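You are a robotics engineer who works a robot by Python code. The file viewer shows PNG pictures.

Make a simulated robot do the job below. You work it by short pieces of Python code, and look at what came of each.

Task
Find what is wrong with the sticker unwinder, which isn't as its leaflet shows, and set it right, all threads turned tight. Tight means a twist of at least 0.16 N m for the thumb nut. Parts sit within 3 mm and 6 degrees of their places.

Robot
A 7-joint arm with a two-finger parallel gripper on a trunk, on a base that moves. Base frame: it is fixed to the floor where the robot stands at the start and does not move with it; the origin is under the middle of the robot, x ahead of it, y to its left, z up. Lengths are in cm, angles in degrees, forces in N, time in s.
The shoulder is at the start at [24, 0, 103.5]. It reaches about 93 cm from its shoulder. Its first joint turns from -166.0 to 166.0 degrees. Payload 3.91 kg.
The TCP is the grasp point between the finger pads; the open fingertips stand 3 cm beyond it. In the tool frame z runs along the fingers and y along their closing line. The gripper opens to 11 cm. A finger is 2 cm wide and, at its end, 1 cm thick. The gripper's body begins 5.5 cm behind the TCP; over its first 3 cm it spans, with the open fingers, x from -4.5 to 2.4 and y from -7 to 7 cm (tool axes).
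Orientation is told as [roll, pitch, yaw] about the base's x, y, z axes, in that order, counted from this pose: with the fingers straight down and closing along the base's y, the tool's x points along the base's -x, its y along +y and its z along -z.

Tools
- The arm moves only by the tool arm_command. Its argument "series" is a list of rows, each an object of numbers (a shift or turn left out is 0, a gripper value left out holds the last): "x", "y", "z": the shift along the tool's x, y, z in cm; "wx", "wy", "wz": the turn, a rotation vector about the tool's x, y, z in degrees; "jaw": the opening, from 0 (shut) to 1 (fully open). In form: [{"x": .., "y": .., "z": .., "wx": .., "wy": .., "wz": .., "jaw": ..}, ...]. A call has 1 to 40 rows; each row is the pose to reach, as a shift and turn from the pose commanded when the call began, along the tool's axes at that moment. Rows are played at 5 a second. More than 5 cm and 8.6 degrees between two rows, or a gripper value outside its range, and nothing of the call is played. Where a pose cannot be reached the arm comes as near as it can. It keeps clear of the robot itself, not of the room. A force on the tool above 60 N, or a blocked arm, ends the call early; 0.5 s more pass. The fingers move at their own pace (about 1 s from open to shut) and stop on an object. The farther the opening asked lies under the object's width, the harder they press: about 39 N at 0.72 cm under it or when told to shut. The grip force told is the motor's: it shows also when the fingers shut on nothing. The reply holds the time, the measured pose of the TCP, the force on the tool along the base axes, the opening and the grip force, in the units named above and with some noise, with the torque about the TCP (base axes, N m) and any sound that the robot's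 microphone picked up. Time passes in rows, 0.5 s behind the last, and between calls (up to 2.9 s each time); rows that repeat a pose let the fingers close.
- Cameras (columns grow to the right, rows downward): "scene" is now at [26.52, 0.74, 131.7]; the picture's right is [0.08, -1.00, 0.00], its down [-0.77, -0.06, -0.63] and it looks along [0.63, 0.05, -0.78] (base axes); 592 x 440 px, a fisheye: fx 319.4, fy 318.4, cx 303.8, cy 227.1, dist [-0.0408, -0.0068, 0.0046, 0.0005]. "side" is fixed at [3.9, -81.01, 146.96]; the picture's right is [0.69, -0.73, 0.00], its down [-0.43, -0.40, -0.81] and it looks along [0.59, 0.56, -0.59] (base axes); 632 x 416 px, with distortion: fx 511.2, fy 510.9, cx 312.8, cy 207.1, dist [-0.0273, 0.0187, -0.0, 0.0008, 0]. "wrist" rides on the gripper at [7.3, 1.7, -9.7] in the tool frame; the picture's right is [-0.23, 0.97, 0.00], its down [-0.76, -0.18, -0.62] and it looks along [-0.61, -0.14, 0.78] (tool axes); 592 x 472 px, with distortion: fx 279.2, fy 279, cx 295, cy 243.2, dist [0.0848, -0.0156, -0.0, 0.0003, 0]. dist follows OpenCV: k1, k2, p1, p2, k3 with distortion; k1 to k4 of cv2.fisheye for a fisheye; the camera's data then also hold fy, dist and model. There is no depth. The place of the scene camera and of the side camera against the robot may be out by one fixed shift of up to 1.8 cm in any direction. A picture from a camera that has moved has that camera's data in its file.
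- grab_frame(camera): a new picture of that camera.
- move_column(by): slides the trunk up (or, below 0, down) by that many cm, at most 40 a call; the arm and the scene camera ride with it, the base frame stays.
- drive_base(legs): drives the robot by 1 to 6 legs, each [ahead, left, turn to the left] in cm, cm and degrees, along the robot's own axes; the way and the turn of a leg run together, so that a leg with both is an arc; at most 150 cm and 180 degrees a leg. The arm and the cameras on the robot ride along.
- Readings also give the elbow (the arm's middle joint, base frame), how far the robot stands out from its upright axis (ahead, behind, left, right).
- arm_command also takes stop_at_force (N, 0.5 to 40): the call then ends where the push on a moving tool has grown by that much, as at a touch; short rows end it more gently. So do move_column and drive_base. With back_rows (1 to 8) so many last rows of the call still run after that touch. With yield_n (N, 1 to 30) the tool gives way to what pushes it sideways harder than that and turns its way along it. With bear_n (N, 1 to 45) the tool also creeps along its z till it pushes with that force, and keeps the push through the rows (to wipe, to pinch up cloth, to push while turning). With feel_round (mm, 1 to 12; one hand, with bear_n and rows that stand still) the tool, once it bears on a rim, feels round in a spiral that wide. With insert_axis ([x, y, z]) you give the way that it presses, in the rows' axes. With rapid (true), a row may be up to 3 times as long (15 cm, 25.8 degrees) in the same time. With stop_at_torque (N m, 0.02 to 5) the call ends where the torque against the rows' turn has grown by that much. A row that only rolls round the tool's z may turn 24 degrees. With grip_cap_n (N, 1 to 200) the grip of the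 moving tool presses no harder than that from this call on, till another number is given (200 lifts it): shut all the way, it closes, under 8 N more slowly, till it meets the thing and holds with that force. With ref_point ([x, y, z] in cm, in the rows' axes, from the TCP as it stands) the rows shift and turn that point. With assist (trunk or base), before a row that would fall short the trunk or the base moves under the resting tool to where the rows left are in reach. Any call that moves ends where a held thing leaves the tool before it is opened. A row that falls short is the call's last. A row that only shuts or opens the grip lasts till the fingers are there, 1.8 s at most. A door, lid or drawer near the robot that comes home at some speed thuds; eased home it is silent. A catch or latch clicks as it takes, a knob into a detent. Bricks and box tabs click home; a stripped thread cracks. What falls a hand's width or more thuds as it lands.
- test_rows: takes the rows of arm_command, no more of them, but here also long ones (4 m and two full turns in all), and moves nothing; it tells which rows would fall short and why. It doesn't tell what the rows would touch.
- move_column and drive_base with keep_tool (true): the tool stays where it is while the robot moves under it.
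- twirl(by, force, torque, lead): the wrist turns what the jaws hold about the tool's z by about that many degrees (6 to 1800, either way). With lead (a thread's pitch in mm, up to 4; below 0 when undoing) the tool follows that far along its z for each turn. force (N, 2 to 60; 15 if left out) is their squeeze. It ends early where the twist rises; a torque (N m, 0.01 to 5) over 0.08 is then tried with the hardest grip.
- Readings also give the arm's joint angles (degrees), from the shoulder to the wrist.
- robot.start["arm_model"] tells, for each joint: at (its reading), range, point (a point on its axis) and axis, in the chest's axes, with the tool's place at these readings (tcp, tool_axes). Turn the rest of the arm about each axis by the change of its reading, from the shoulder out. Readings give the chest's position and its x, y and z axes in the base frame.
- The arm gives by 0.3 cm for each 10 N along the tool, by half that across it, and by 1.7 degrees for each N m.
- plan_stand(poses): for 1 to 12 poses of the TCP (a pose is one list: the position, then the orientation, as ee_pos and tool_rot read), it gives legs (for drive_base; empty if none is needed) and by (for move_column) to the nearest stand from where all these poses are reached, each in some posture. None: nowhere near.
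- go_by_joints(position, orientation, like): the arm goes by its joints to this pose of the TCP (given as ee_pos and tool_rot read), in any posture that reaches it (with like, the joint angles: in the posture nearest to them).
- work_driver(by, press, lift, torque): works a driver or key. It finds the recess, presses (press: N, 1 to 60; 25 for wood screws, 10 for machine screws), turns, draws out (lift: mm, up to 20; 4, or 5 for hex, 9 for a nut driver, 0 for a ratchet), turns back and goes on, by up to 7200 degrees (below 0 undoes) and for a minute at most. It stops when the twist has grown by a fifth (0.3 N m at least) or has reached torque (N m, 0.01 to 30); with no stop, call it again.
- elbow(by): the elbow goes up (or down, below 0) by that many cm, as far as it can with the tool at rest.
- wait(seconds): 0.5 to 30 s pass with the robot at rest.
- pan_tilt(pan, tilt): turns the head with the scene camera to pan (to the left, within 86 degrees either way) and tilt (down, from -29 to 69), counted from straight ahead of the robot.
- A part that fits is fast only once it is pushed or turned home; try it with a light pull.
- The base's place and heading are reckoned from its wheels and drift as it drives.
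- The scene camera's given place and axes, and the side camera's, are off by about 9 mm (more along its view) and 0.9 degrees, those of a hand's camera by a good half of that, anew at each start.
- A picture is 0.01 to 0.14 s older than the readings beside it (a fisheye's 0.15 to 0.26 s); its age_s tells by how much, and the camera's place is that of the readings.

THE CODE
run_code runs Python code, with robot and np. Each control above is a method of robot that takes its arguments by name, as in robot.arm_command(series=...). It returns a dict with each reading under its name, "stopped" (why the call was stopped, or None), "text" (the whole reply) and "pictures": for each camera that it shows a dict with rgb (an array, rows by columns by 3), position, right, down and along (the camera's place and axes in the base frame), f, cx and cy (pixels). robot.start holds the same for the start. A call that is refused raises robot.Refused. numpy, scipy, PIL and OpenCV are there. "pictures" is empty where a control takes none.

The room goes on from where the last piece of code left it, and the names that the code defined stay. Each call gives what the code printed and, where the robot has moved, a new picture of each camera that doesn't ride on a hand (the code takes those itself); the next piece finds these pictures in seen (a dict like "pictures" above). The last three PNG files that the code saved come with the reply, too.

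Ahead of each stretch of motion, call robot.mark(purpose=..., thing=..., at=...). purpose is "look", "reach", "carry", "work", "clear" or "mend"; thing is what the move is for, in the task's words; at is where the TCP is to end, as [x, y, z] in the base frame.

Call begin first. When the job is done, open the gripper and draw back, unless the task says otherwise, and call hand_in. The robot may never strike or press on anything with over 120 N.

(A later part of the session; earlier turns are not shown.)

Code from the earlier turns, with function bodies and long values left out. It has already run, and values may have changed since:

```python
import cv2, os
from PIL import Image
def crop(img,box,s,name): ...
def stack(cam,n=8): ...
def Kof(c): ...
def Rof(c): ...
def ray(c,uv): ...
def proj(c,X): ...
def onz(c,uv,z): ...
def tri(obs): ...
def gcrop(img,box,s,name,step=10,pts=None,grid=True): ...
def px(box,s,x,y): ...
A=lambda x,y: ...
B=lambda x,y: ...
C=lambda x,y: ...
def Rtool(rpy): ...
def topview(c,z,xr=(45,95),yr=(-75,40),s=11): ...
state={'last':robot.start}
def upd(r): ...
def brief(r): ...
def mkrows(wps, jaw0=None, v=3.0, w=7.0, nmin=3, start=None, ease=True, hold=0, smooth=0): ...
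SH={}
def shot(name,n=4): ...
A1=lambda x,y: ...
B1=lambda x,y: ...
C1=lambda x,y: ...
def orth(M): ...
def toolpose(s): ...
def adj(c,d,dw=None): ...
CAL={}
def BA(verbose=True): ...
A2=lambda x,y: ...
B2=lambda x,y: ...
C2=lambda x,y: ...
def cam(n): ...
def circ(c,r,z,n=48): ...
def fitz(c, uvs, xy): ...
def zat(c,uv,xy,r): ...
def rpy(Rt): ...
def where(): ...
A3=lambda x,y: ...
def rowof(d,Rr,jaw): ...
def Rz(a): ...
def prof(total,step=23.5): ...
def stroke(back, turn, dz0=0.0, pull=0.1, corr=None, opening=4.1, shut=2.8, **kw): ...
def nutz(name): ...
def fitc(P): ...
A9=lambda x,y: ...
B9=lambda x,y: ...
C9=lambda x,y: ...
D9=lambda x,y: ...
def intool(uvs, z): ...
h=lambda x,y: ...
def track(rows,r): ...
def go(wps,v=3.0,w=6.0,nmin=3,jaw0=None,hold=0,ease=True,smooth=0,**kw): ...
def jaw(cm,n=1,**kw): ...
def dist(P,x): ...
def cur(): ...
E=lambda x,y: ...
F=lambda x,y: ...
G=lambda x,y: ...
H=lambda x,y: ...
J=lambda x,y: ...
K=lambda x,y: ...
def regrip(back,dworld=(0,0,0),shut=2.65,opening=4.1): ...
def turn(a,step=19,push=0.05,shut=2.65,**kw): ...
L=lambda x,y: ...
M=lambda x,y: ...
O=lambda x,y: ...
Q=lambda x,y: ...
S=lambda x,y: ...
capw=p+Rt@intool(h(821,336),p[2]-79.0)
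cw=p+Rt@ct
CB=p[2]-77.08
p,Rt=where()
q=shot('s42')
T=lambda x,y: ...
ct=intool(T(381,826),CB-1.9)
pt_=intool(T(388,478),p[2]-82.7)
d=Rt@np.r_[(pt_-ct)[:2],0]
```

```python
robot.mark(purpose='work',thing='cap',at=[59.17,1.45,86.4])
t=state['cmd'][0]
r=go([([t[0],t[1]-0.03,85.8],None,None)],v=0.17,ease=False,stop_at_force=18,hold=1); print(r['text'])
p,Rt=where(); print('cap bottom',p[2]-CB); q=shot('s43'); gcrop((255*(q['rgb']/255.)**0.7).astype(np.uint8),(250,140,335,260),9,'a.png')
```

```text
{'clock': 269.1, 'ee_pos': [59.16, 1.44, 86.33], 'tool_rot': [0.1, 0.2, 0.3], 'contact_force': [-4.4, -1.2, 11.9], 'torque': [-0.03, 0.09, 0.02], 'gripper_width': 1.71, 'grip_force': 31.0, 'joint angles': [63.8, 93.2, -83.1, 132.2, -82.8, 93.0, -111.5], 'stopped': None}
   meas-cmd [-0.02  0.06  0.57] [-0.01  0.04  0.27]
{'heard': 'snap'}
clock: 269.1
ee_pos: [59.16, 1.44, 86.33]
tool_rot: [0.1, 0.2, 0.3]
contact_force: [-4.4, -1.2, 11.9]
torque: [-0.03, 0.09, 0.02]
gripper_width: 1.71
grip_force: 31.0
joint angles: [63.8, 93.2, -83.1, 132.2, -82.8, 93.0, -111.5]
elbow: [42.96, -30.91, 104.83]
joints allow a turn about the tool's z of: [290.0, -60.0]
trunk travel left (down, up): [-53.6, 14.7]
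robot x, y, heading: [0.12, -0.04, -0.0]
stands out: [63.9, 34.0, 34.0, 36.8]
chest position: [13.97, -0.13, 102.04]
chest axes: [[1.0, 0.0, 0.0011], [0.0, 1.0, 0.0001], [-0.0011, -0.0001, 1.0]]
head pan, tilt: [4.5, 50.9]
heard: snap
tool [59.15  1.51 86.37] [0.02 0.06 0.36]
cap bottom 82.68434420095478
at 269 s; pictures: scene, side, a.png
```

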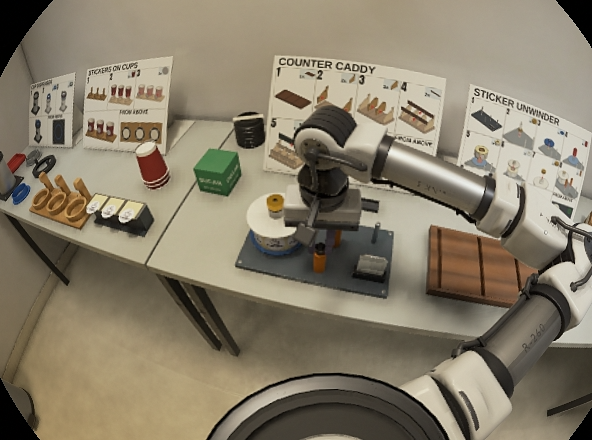

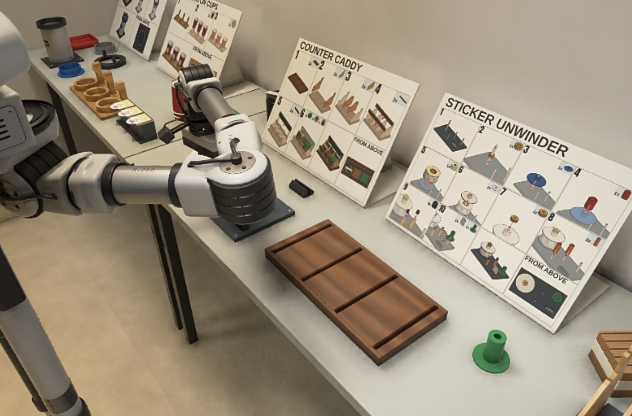

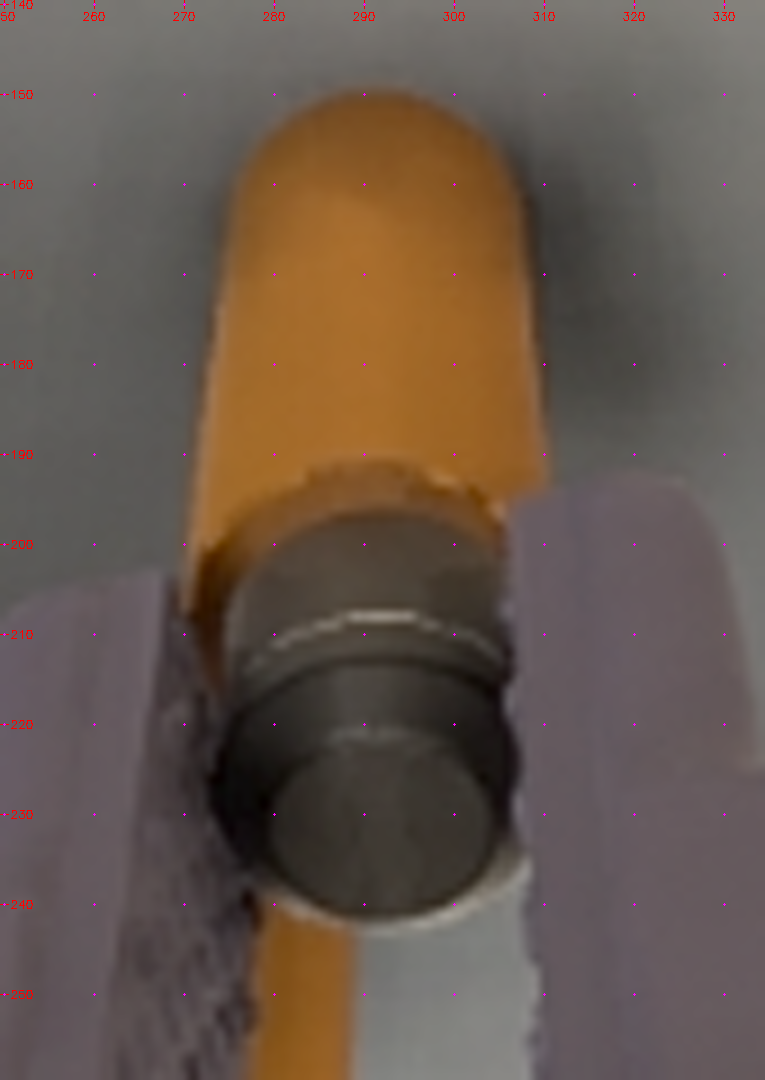

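```python
robot.mark(purpose='clear',thing='cap',at=[59.5,-1,93])
r=upd(robot.arm_command(series=[dict(z=-0.5,jaw=3.2/11)])); brief(r)
state['cmd']=cur()
r=go([([59.2,1.45,89.5],None,None),([59.5,-1.0,93.0],[0,0,-10],3.6)],smooth=0.5,hold=0)
p,Rt=where(); q=shot('s44'); crop(q['rgb'],(0,0,592,472),2,'a.png')
print(robot.plan_stand(poses=[[63.05,-66.07,82,0,0,-40],[63.05,-66.07,94,0,0,-40],[66.4,-9.5,83,0,0,0],[66.4,-9.5,94,0,0,0]])['text'])
```

```text
{'clock': 269.9, 'ee_pos': [59.24, 1.58, 86.15], 'tool_rot': [0.1, 0.0, 0.1], 'contact_force': [0.6, 0.7, 0.3], 'torque': [0.02, 0.01, 0.02], 'gripper_width': 3.19, 'grip_force': 0.1, 'joint angles': [63.9, 93.2, -83.1, 132.1, -82.8, 93.0, -111.5], 'stopped': None}
{'clock': 271.3, 'ee_pos': [59.5, -1.02, 93.16], 'tool_rot': [0.2, -0.1, -9.8], 'contact_force': [-0.5, 0.6, -0.7], 'torque': [0.02, 0.0, -0.02], 'gripper_width': 3.59, 'grip_force': 0.0, 'joint angles': [67.5, 97.9, -73.8, 129.1, -73.5, 97.2, -106.3], 'stopped': None}
   meas-cmd [ 0.02 -0.07  0.12] [ 0.1  -0.1   0.18]
tool [59.52 -1.07 93.12] [ 0.12 -0.08 -9.82]
legs: [[15.0, -15.0, 0.0]]
by: 0.0
at 271 s; pictures: scene, side, a.png
```

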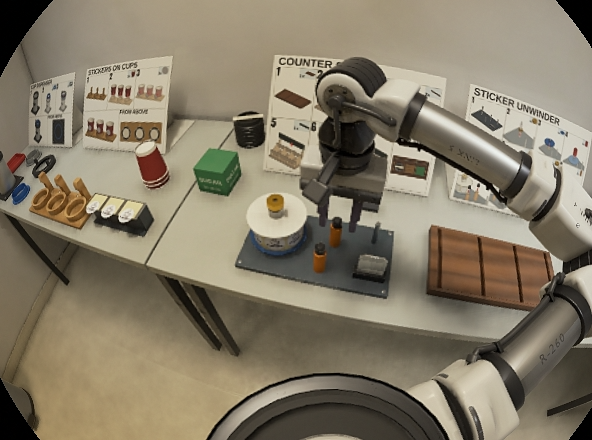

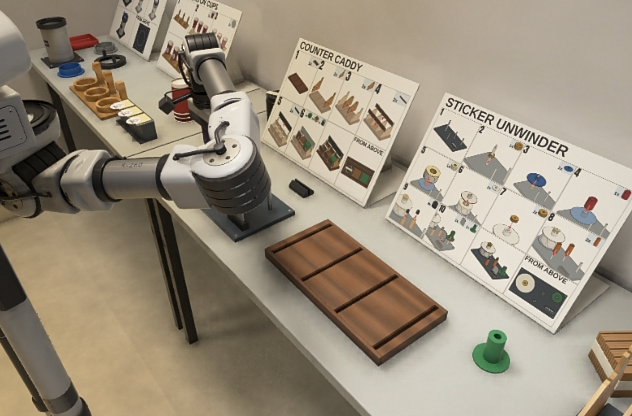

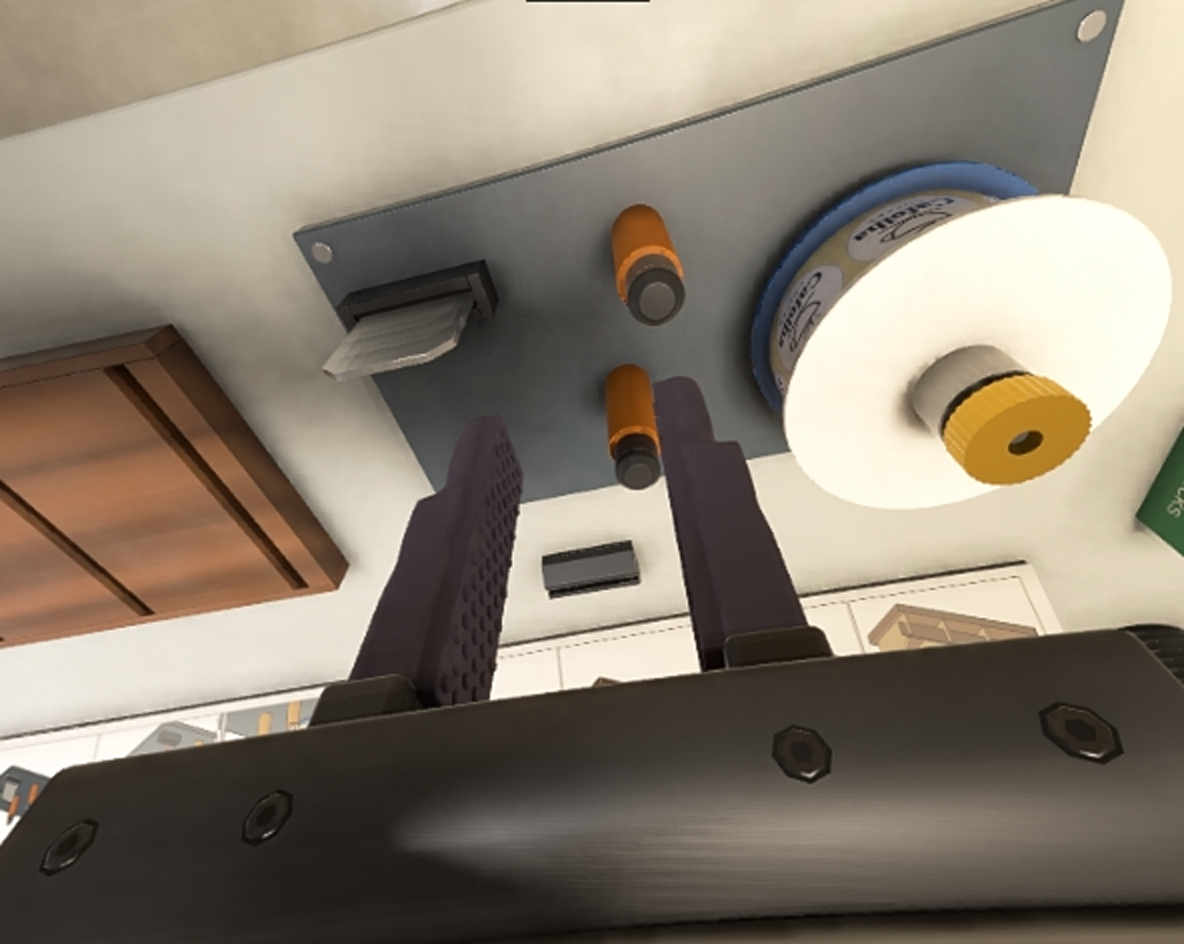

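```python
robot.mark(purpose='reach',thing='green spool',at=[63.05,-66.07,82.0])
r=upd(robot.drive_base(legs=[[0,-25,0]])); print(r['text'])
state['cmd']=cur(); p,Rt=where()
q=shot('s45'); crop(q['rgb'],(0,0,592,472),2,'a.png')
sc1=stack('scene',6); crop(sc1['rgb'],(0,0,592,440),2,'b.png')
for yaw in(-10,-30):
    rows=mkrows([([62.5,-62,92],[0,0,yaw],None),([63.05,-66.07,82],[0,0,yaw],None)],start=state['cmd'],v=4)
    print(yaw,robot.test_rows(series=rows)['text'])
```

```text
clock: 273.7
ee_pos: [59.52, -26.34, 92.95]
tool_rot: [0.3, 0.0, -9.7]
contact_force: [0.4, -1.2, 0.2]
torque: [0.05, 0.0, -0.02]
gripper_width: 3.59
grip_force: 0.0
joint angles: [67.5, 97.9, -73.9, 129.1, -73.5, 97.1, -106.4]
elbow: [40.78, -56.94, 107.82]
trunk travel left (down, up): [-53.5, 14.7]
robot x, y, heading: [-0.12, -25.19, 0.0]
stands out: [64.3, 34.0, 34.0, 38.0]
chest position: [13.94, -25.38, 102.09]
chest axes: [[1.0, 0.0006, 0.0], [-0.0006, 1.0, 0.0011], [0.0, -0.0011, 1.0]]
head pan, tilt: [4.5, 50.9]
tool [ 59.52 -26.35  92.97] [ 0.22 -0.03 -9.75]
-10 every row is in reach
-30 every row is in reach
at 274 s; pictures: scene, side, a.png, b.png
```

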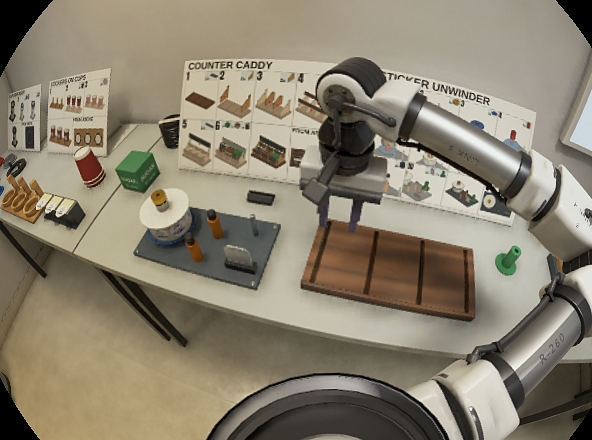

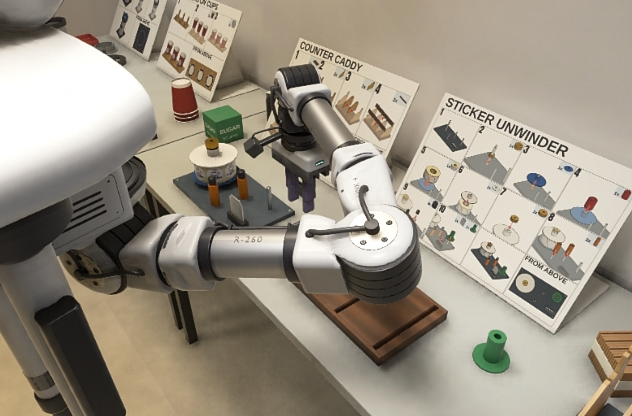

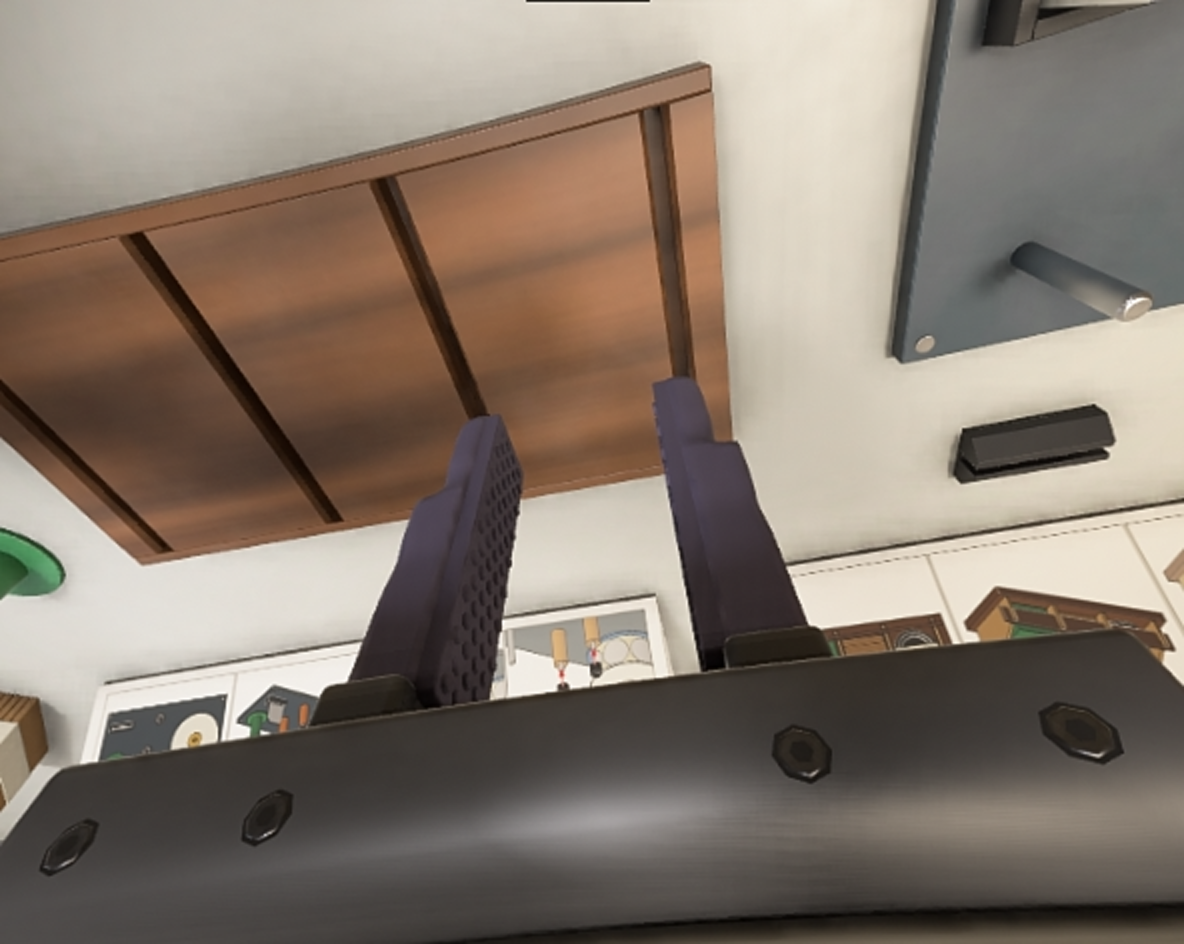

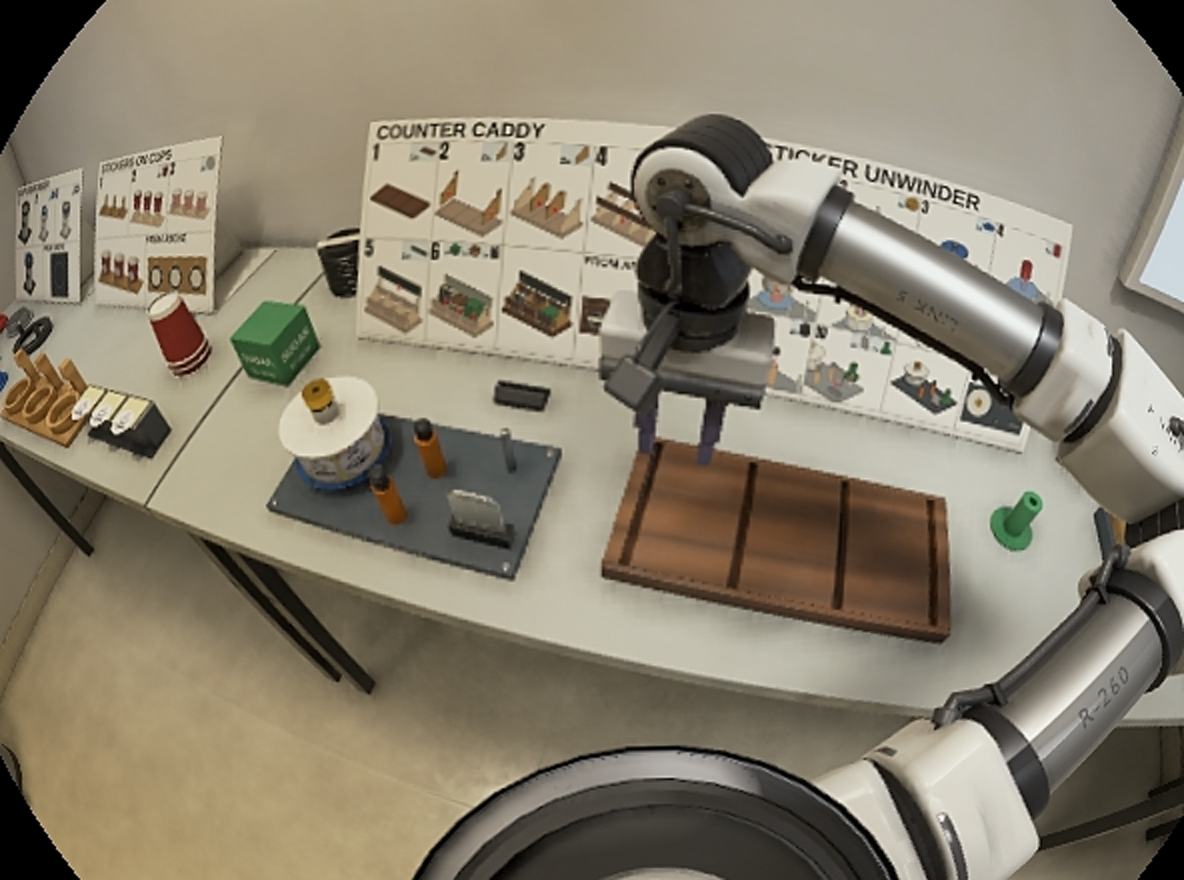

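```python
c=cam('s45')
print('pin base',onz(c,h(1026,256),77.15),'pin top',onz(c,h(1134,305),83.1),'screw',onz(c,h(924,344),77.25)); print(CAL['X']['pinb'],CAL['X']['scrBR'])
s1=adj(sc1,CAL['sc']); print('spool',tri([(s1,h(1033,499)),(cam('side'),np.array((497.2,336)))]))
r=go([([62,-58,92.5],[0,0,-22],4.2),([63.0,-66.0,89.5],[0,0,-25],4.2),([63.0,-66.1,86.8],[0,0,-25],4.2)],v=3.2,smooth=0.6,hold=1)
p,Rt=where(); q=shot('s46'); crop(q['rgb'],(0,0,592,472),2,'a.png')
gcrop(q['rgb'],(230,100,360,240),7,'b.png')
sc2=stack('scene',8); crop(sc2['rgb'],(360,60,560,240),6,'c.png')
```

```text
pin base [66.53 -9.6  77.15] pin top [66.25 -9.73 83.1 ] screw [ 68.91 -13.46  77.25]
[66.39 -9.51 77.23] [ 68.88 -13.27  77.32]
spool (array([ 62.36, -66.27,  82.49]), [array([-0.1,  0.4]), array([ 0.3, -0.5])])
{'clock': 278.0, 'ee_pos': [62.91, -65.91, 86.84], 'tool_rot': [-0.3, 0.2, -24.7], 'contact_force': [1.0, 0.2, 0.1], 'torque': [-0.01, -0.02, -0.02], 'gripper_width': 4.19, 'grip_force': 0.1, 'joint angles': [90.4, 92.2, -84.2, 88.3, -88.2, 96.2, -157.1], 'stopped': None}
   meas-cmd [-0.12  0.16  0.09] [-0.29  0.24  0.28]
tool [ 62.88 -65.94  86.89] [ -0.37   0.1  -24.72]
at 278 s; pictures: scene, side, a.png, b.png, c.png
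```

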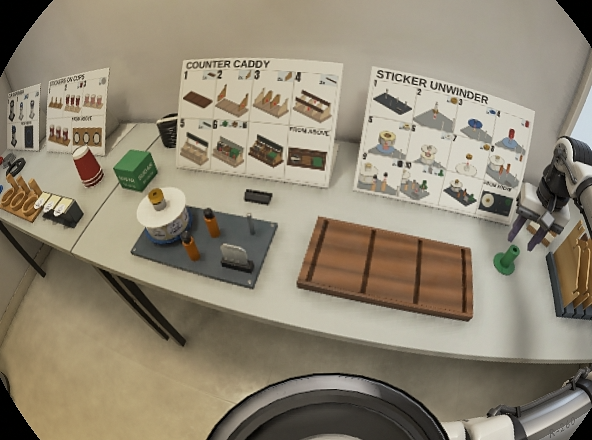

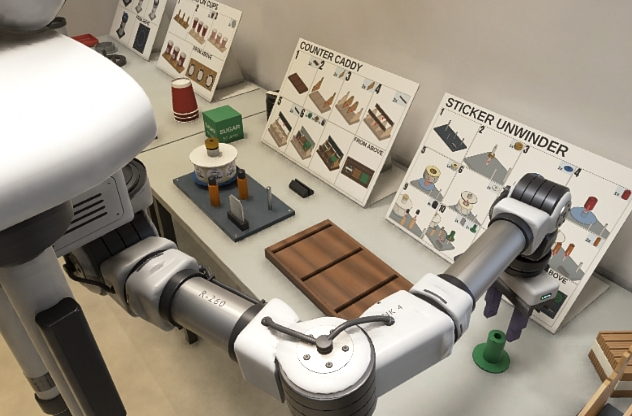

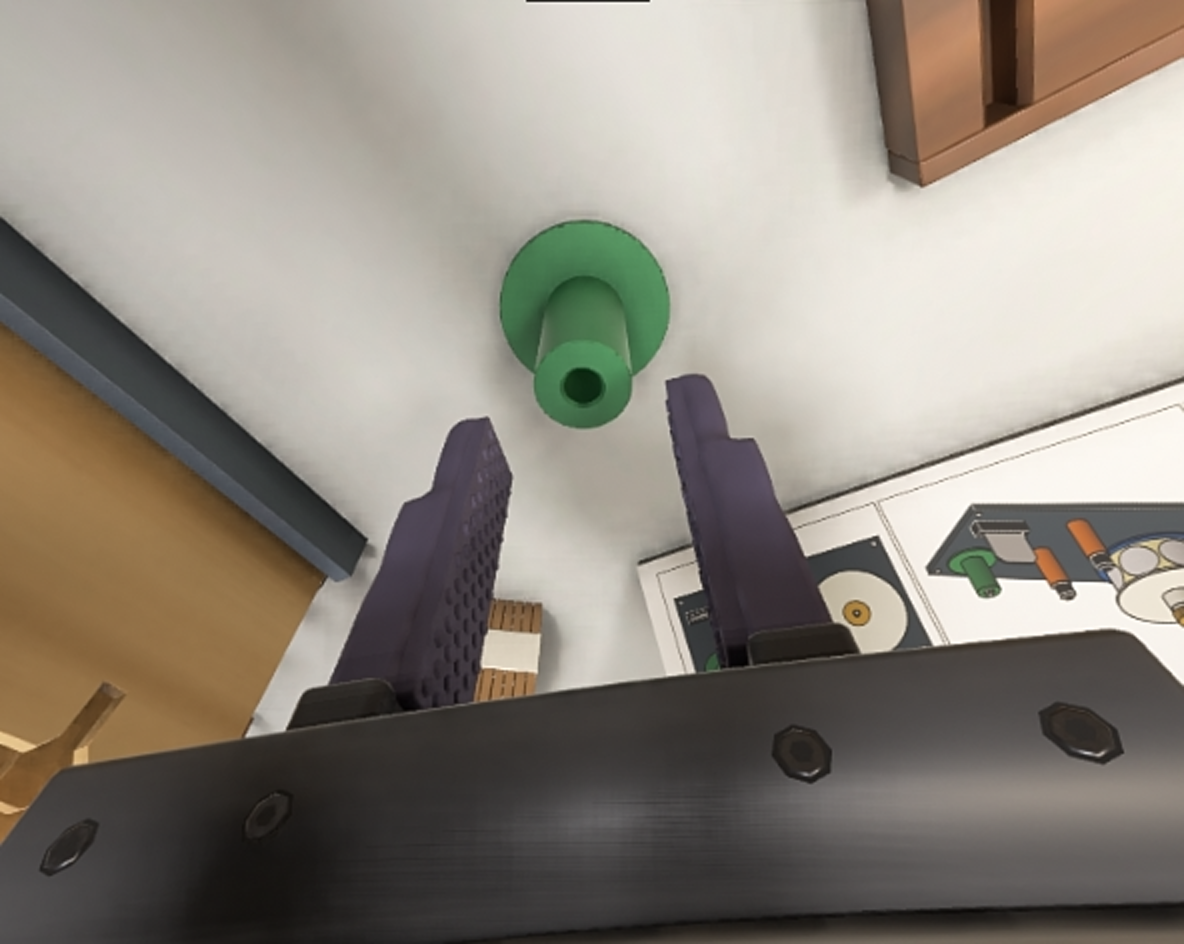

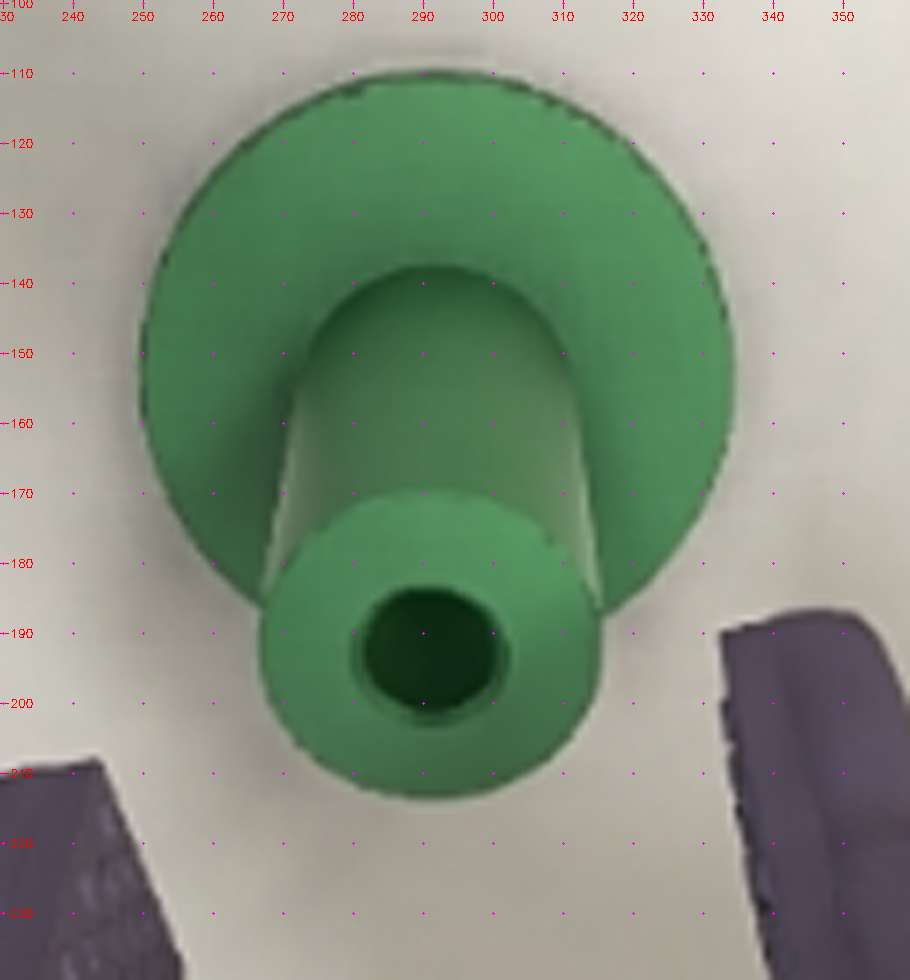

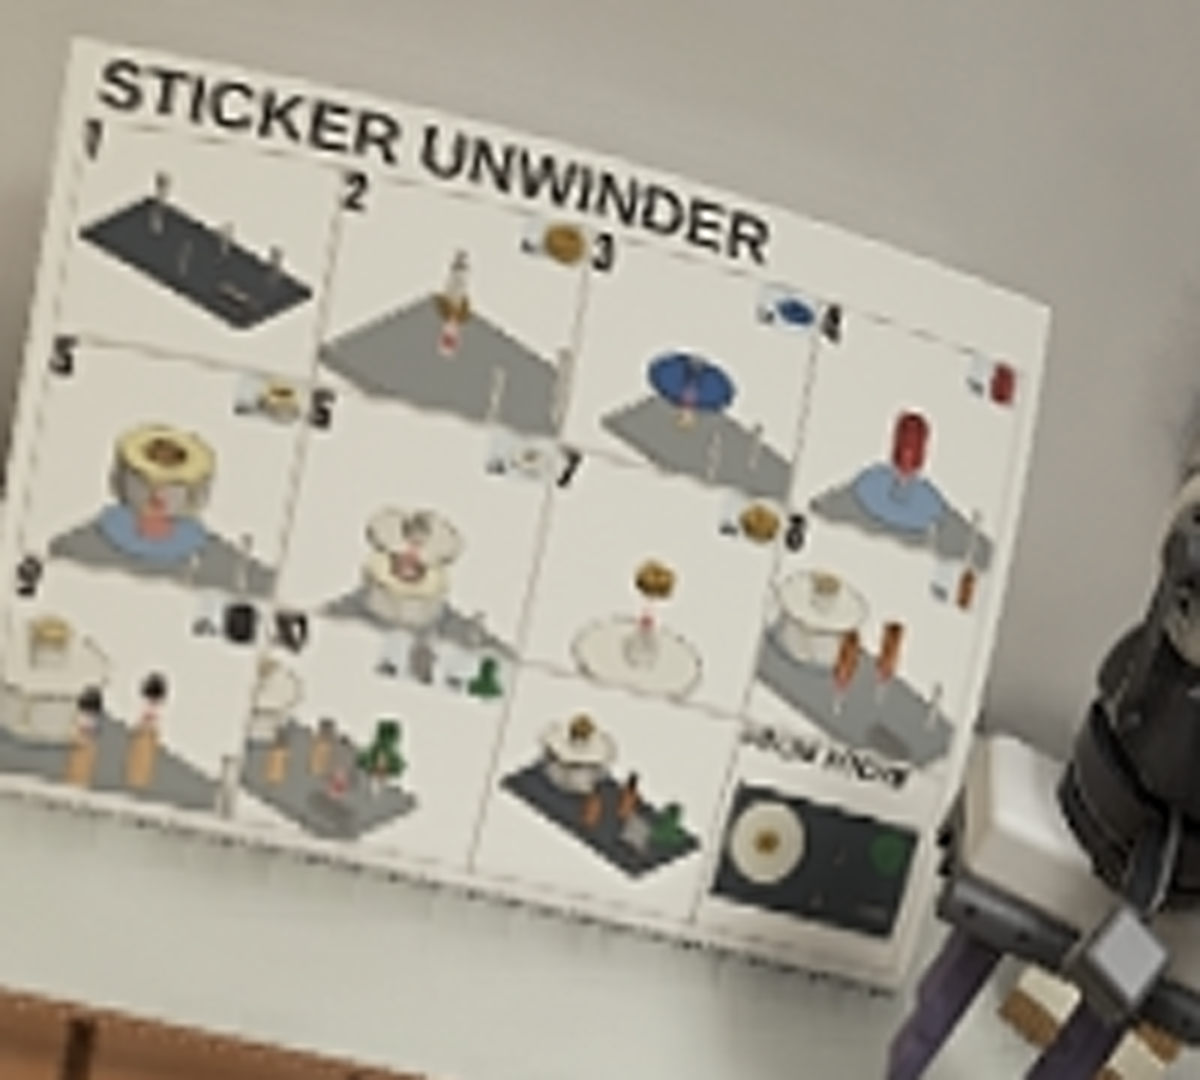

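```python
U=lambda x,y:px((230,100),7,x,y)
c=cam('s46')
fl=fitc(onz(c,[U(140,375),U(736,375),U(437,72),U(225,165),U(650,165),U(210,560),U(660,570)],76.25)); print('flange',fl)
zt=zat(c,U(431,656),fl[0][:2],0); print('top z',zt, fitz(c,[U(259,645),U(602,645),U(431,489),U(431,801)],fl[0][:2]))
print('hole',fitc(onz(c,[U(364,650),U(497,650),U(431,587),U(431,711)],zt-0.1))[0])
print(toolpose(q)[0],p,state['cmd'][0])
im=cv2.resize(q['rgb'][240:330,450:592],None,fx=8,fy=8,interpolation=cv2.INTER_CUBIC)[::-1,::-1]
Image.fromarray(im).save('a.png')
im=cv2.resize(SH['s45']['rgb'][290:385,40:350],None,fx=5,fy=5,interpolation=cv2.INTER_CUBIC)[::-1,::-1]
Image.fromarray(im).save('b.png')
```

```text
flange (array([ 62.84, -66.09,   3.03]), array([-0.  , -0.01,  0.02, -0.02, -0.01,  0.01, -0.  ]))
top z 81.54060233479208 (array([ 7.83, 95.81]), array([0., 0., 0., 0.]))
hole [ 62.84 -66.09   0.56]
[ 62.85 -65.98  86.94] [ 62.88 -65.94  86.89] [ 62.97 -66.06  86.82]
at 278 s; pictures: a.png, b.png
```

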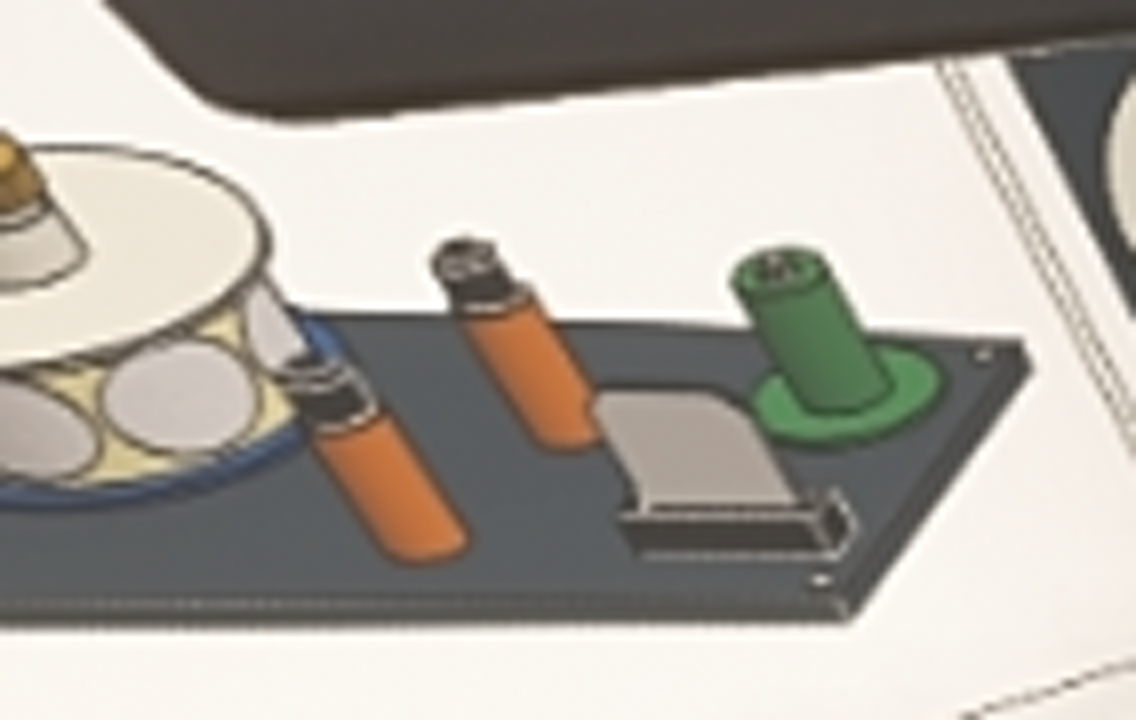

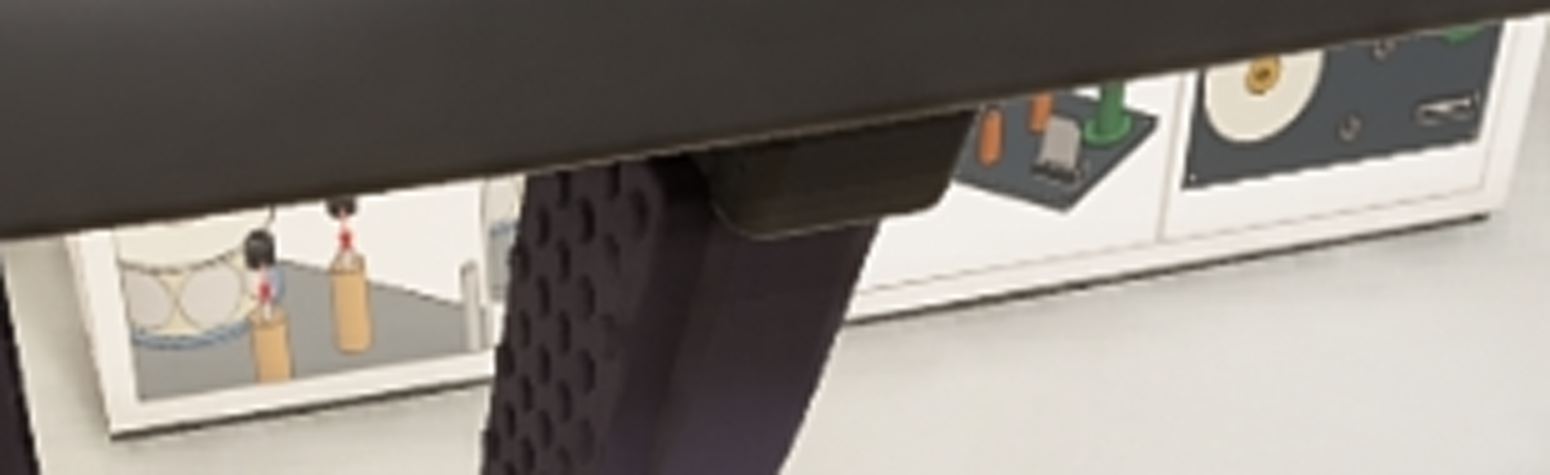

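```python
e=onz(c,[h(0,220),h(365,540)],76.0); print(e)
if e[:,1].max()<-75.5:
    r=go([([62.87,-66.07,82.0],[0,0,-25],3.8)],v=1.2,nmin=4,stop_at_force=6)
    r=jaw(2.1,2)
    p,Rt=where(); SB=p[2]-76.0
    q=shot('s47'); gcrop(q['rgb'],(230,130,360,280),7,'a.png')
```

```text
[[ 49.65 -79.    76.  ]
 [ 65.33 -81.66  76.  ]]
{'clock': 281.2, 'ee_pos': [62.8, -66.0, 81.99], 'tool_rot': [-0.3, 0.2, -25.4], 'contact_force': [-0.8, -0.4, -0.1], 'torque': [-0.03, 0.02, 0.0], 'gripper_width': 3.88, 'grip_force': 0.1, 'joint angles': [90.6, 88.9, -87.7, 88.7, -91.4, 92.5, -156.5], 'stopped': None}
   meas-cmd [0.01 0.07 0.03] [-0.22  0.26 -0.36]
{'clock': 282.2, 'ee_pos': [62.79, -65.99, 81.99], 'tool_rot': [0.1, -0.3, -25.4], 'contact_force': [0.7, -0.2, -0.1], 'torque': [-0.01, 0.04, -0.01], 'gripper_width': 2.68, 'grip_force': 30.3, 'joint angles': [91.0, 88.7, -87.6, 89.1, -91.5, 92.1, -156.5], 'stopped': None}
   mean force [0.0, -0.11, 0.2]
tool [ 62.86 -65.98  82.09] [ -0.02  -0.39 -25.36]
at 282 s; pictures: scene, side, a.png
```

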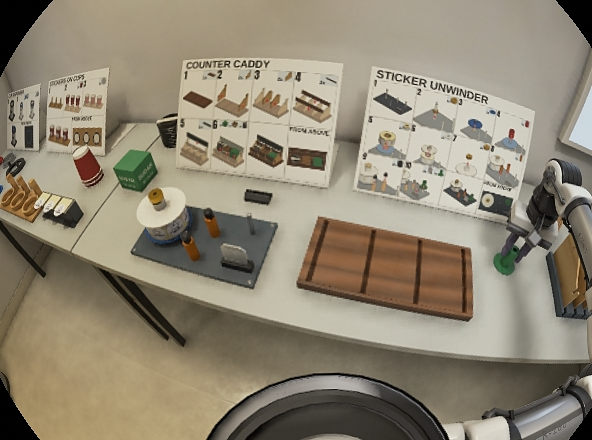

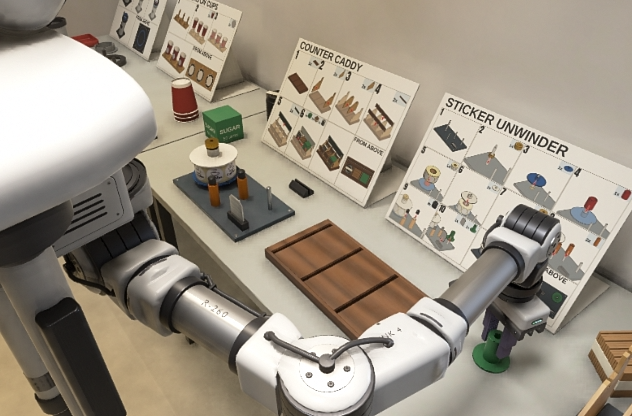

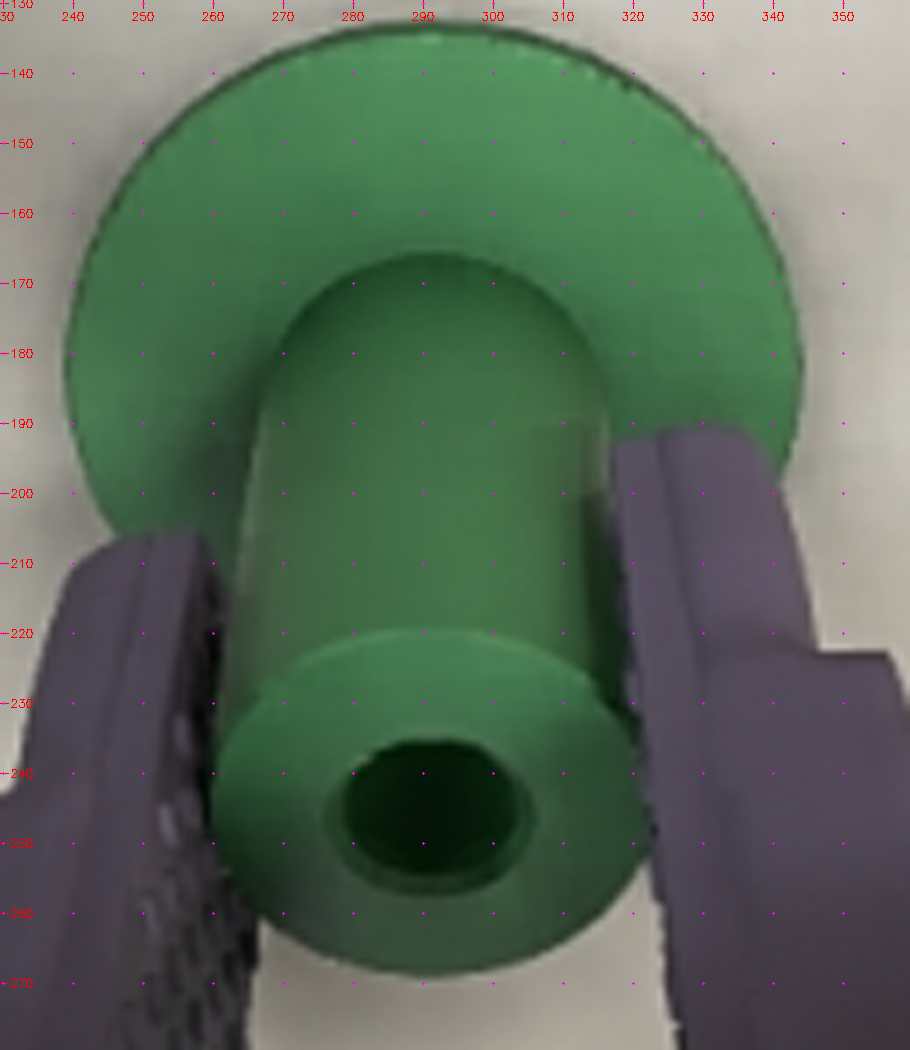

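```python
stop=intool(M(430,815),SB-5.55); sfl=fitc(intool([M(65,375),M(804,375),M(435,25),M(170,135),M(700,135),M(110,525)],SB-0.25)); print('top',stop,'flange',sfl)
robot.mark(purpose='carry',thing='green spool',at=[66.45,-9.6,83.2])
r=go([([62.9,-65.5,87],None,None),([63.3,-58,91],[0,0,-22],None),([66.4,-16.0,90.8],[0,0,0],None)],v=3.2,smooth=0.7,hold=1)
p,Rt=where(); q=shot('s48'); crop(q['rgb'],(0,0,592,472),2,'a.png')
gcrop((255*(q['rgb']/255.)**0.8).astype(np.uint8),(225,110,425,280),6,'b.png')
```

```text
top [ 0.03 -0.    0.54] flange (array([0.05, 0.  , 3.04]), array([ 0.01, -0.  ,  0.03, -0.03, -0.01,  0.  ]))
{'clock': 287.5, 'ee_pos': [66.36, -15.99, 90.9], 'tool_rot': [0.5, 0.0, 0.2], 'contact_force': [0.1, 0.2, 0.0], 'torque': [0.0, 0.01, 0.04], 'gripper_width': 2.68, 'grip_force': 30.3, 'joint angles': [47.0, 100.1, -81.0, 115.5, -77.0, 93.3, -110.4], 'stopped': None}
   meas-cmd [-0.   -0.03  0.18] [ 0.4  -0.11  0.18]
tool [ 66.4  -16.03  90.98] [ 0.4  -0.11  0.18]
at 288 s; pictures: scene, side, a.png, b.png
```

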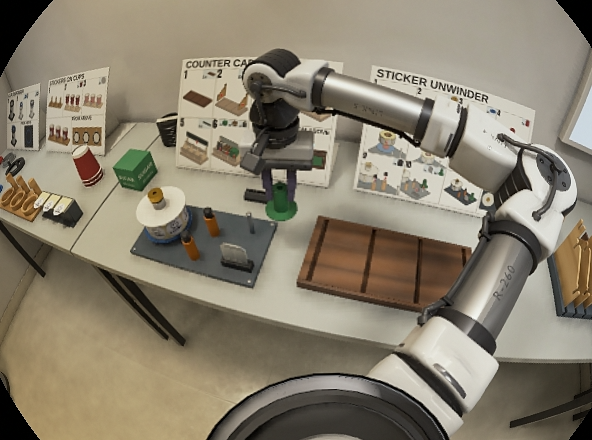

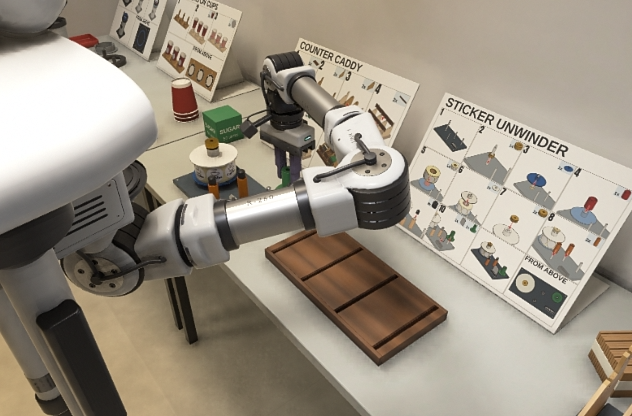

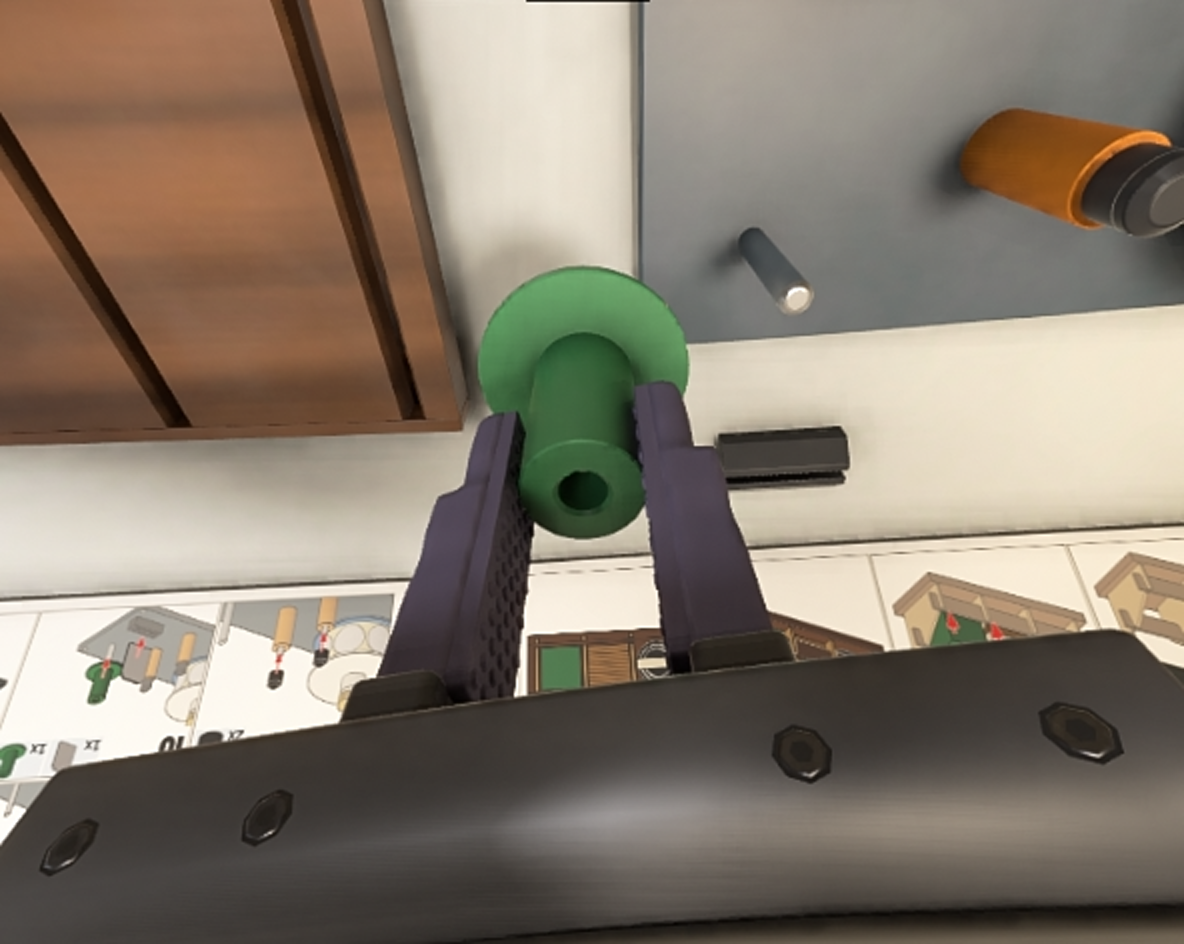

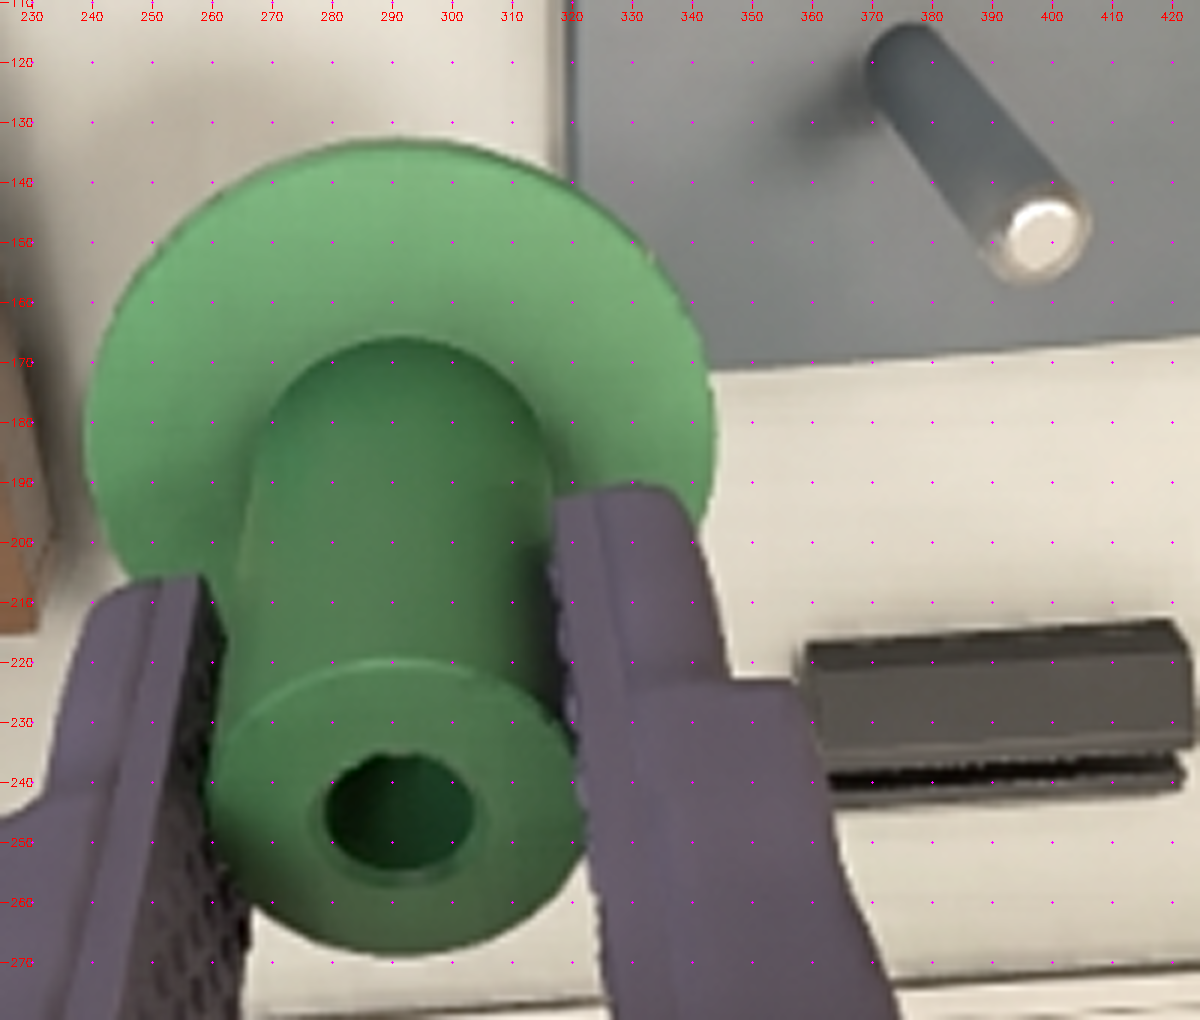

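```python
V=lambda x,y:px((225,110),6,x,y)
def W(uv,z):
    d=ray(CAL['wt'],uv)@Rt.T; o=p+Rt@CAL['wt']['position']; return o+d*(z-o[2])/d[2]
pb=W(V(903,62),77.15); print('base',pb,[W(V(1042,237),z) for z in(82.9,83.1,83.3)])
PIN=(pb+W(V(1042,237),83.1))/2
REF={'edgeR':[W(h(645,10),77.15),W(h(640,260),77.15)],'edgeB':[W(h(700,343),77.15),W(h(1170,305),77.15)]}; print(REF)
r=go([([PIN[0]+0.04,PIN[1]-0.8,90.6],[0,0,0],None),([PIN[0]+0.04,PIN[1]-0.05,89.9],[0,0,0],None)],v=1.4,smooth=0.3,hold=2)
p,Rt=where(); print('spool bottom',p+Rt@[0.05,0,SB],'pin',PIN); q=shot('s49'); crop(q['rgb'],(0,0,592,472),2,'a.png')
```

```text
base [66.36 -9.48 77.15] [array([66.47, -9.39, 82.9 ]), array([66.38, -9.45, 83.1 ]), array([66.29, -9.5 , 83.3 ])]
{'edgeR': [array([ 59.12, -12.4 ,  77.15]), array([ 66.07, -13.68,  77.15])], 'edgeB': [array([ 70.03, -11.73,  77.15]), array([72.94,  6.26, 77.15])]}
{'clock': 289.4, 'ee_pos': [66.34, -9.67, 89.92], 'tool_rot': [0.5, 0.0, 0.2], 'contact_force': [0.6, 0.0, -0.5], 'torque': [0.01, -0.01, -0.02], 'gripper_width': 2.68, 'grip_force': 30.9, 'joint angles': [37.2, 100.4, -83.4, 112.4, -77.9, 91.6, -104.1], 'stopped': None}
   meas-cmd [-0.07 -0.17  0.06] [ 0.43 -0.13  0.23]
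   mean force [-0.11, 0.64, -0.31]
tool [66.34 -9.68 89.96] [ 0.43 -0.13  0.23]
spool bottom [66.3  -9.64 83.87] pin [66.37 -9.46 80.12]
at 289 s; pictures: scene, side, a.png
```

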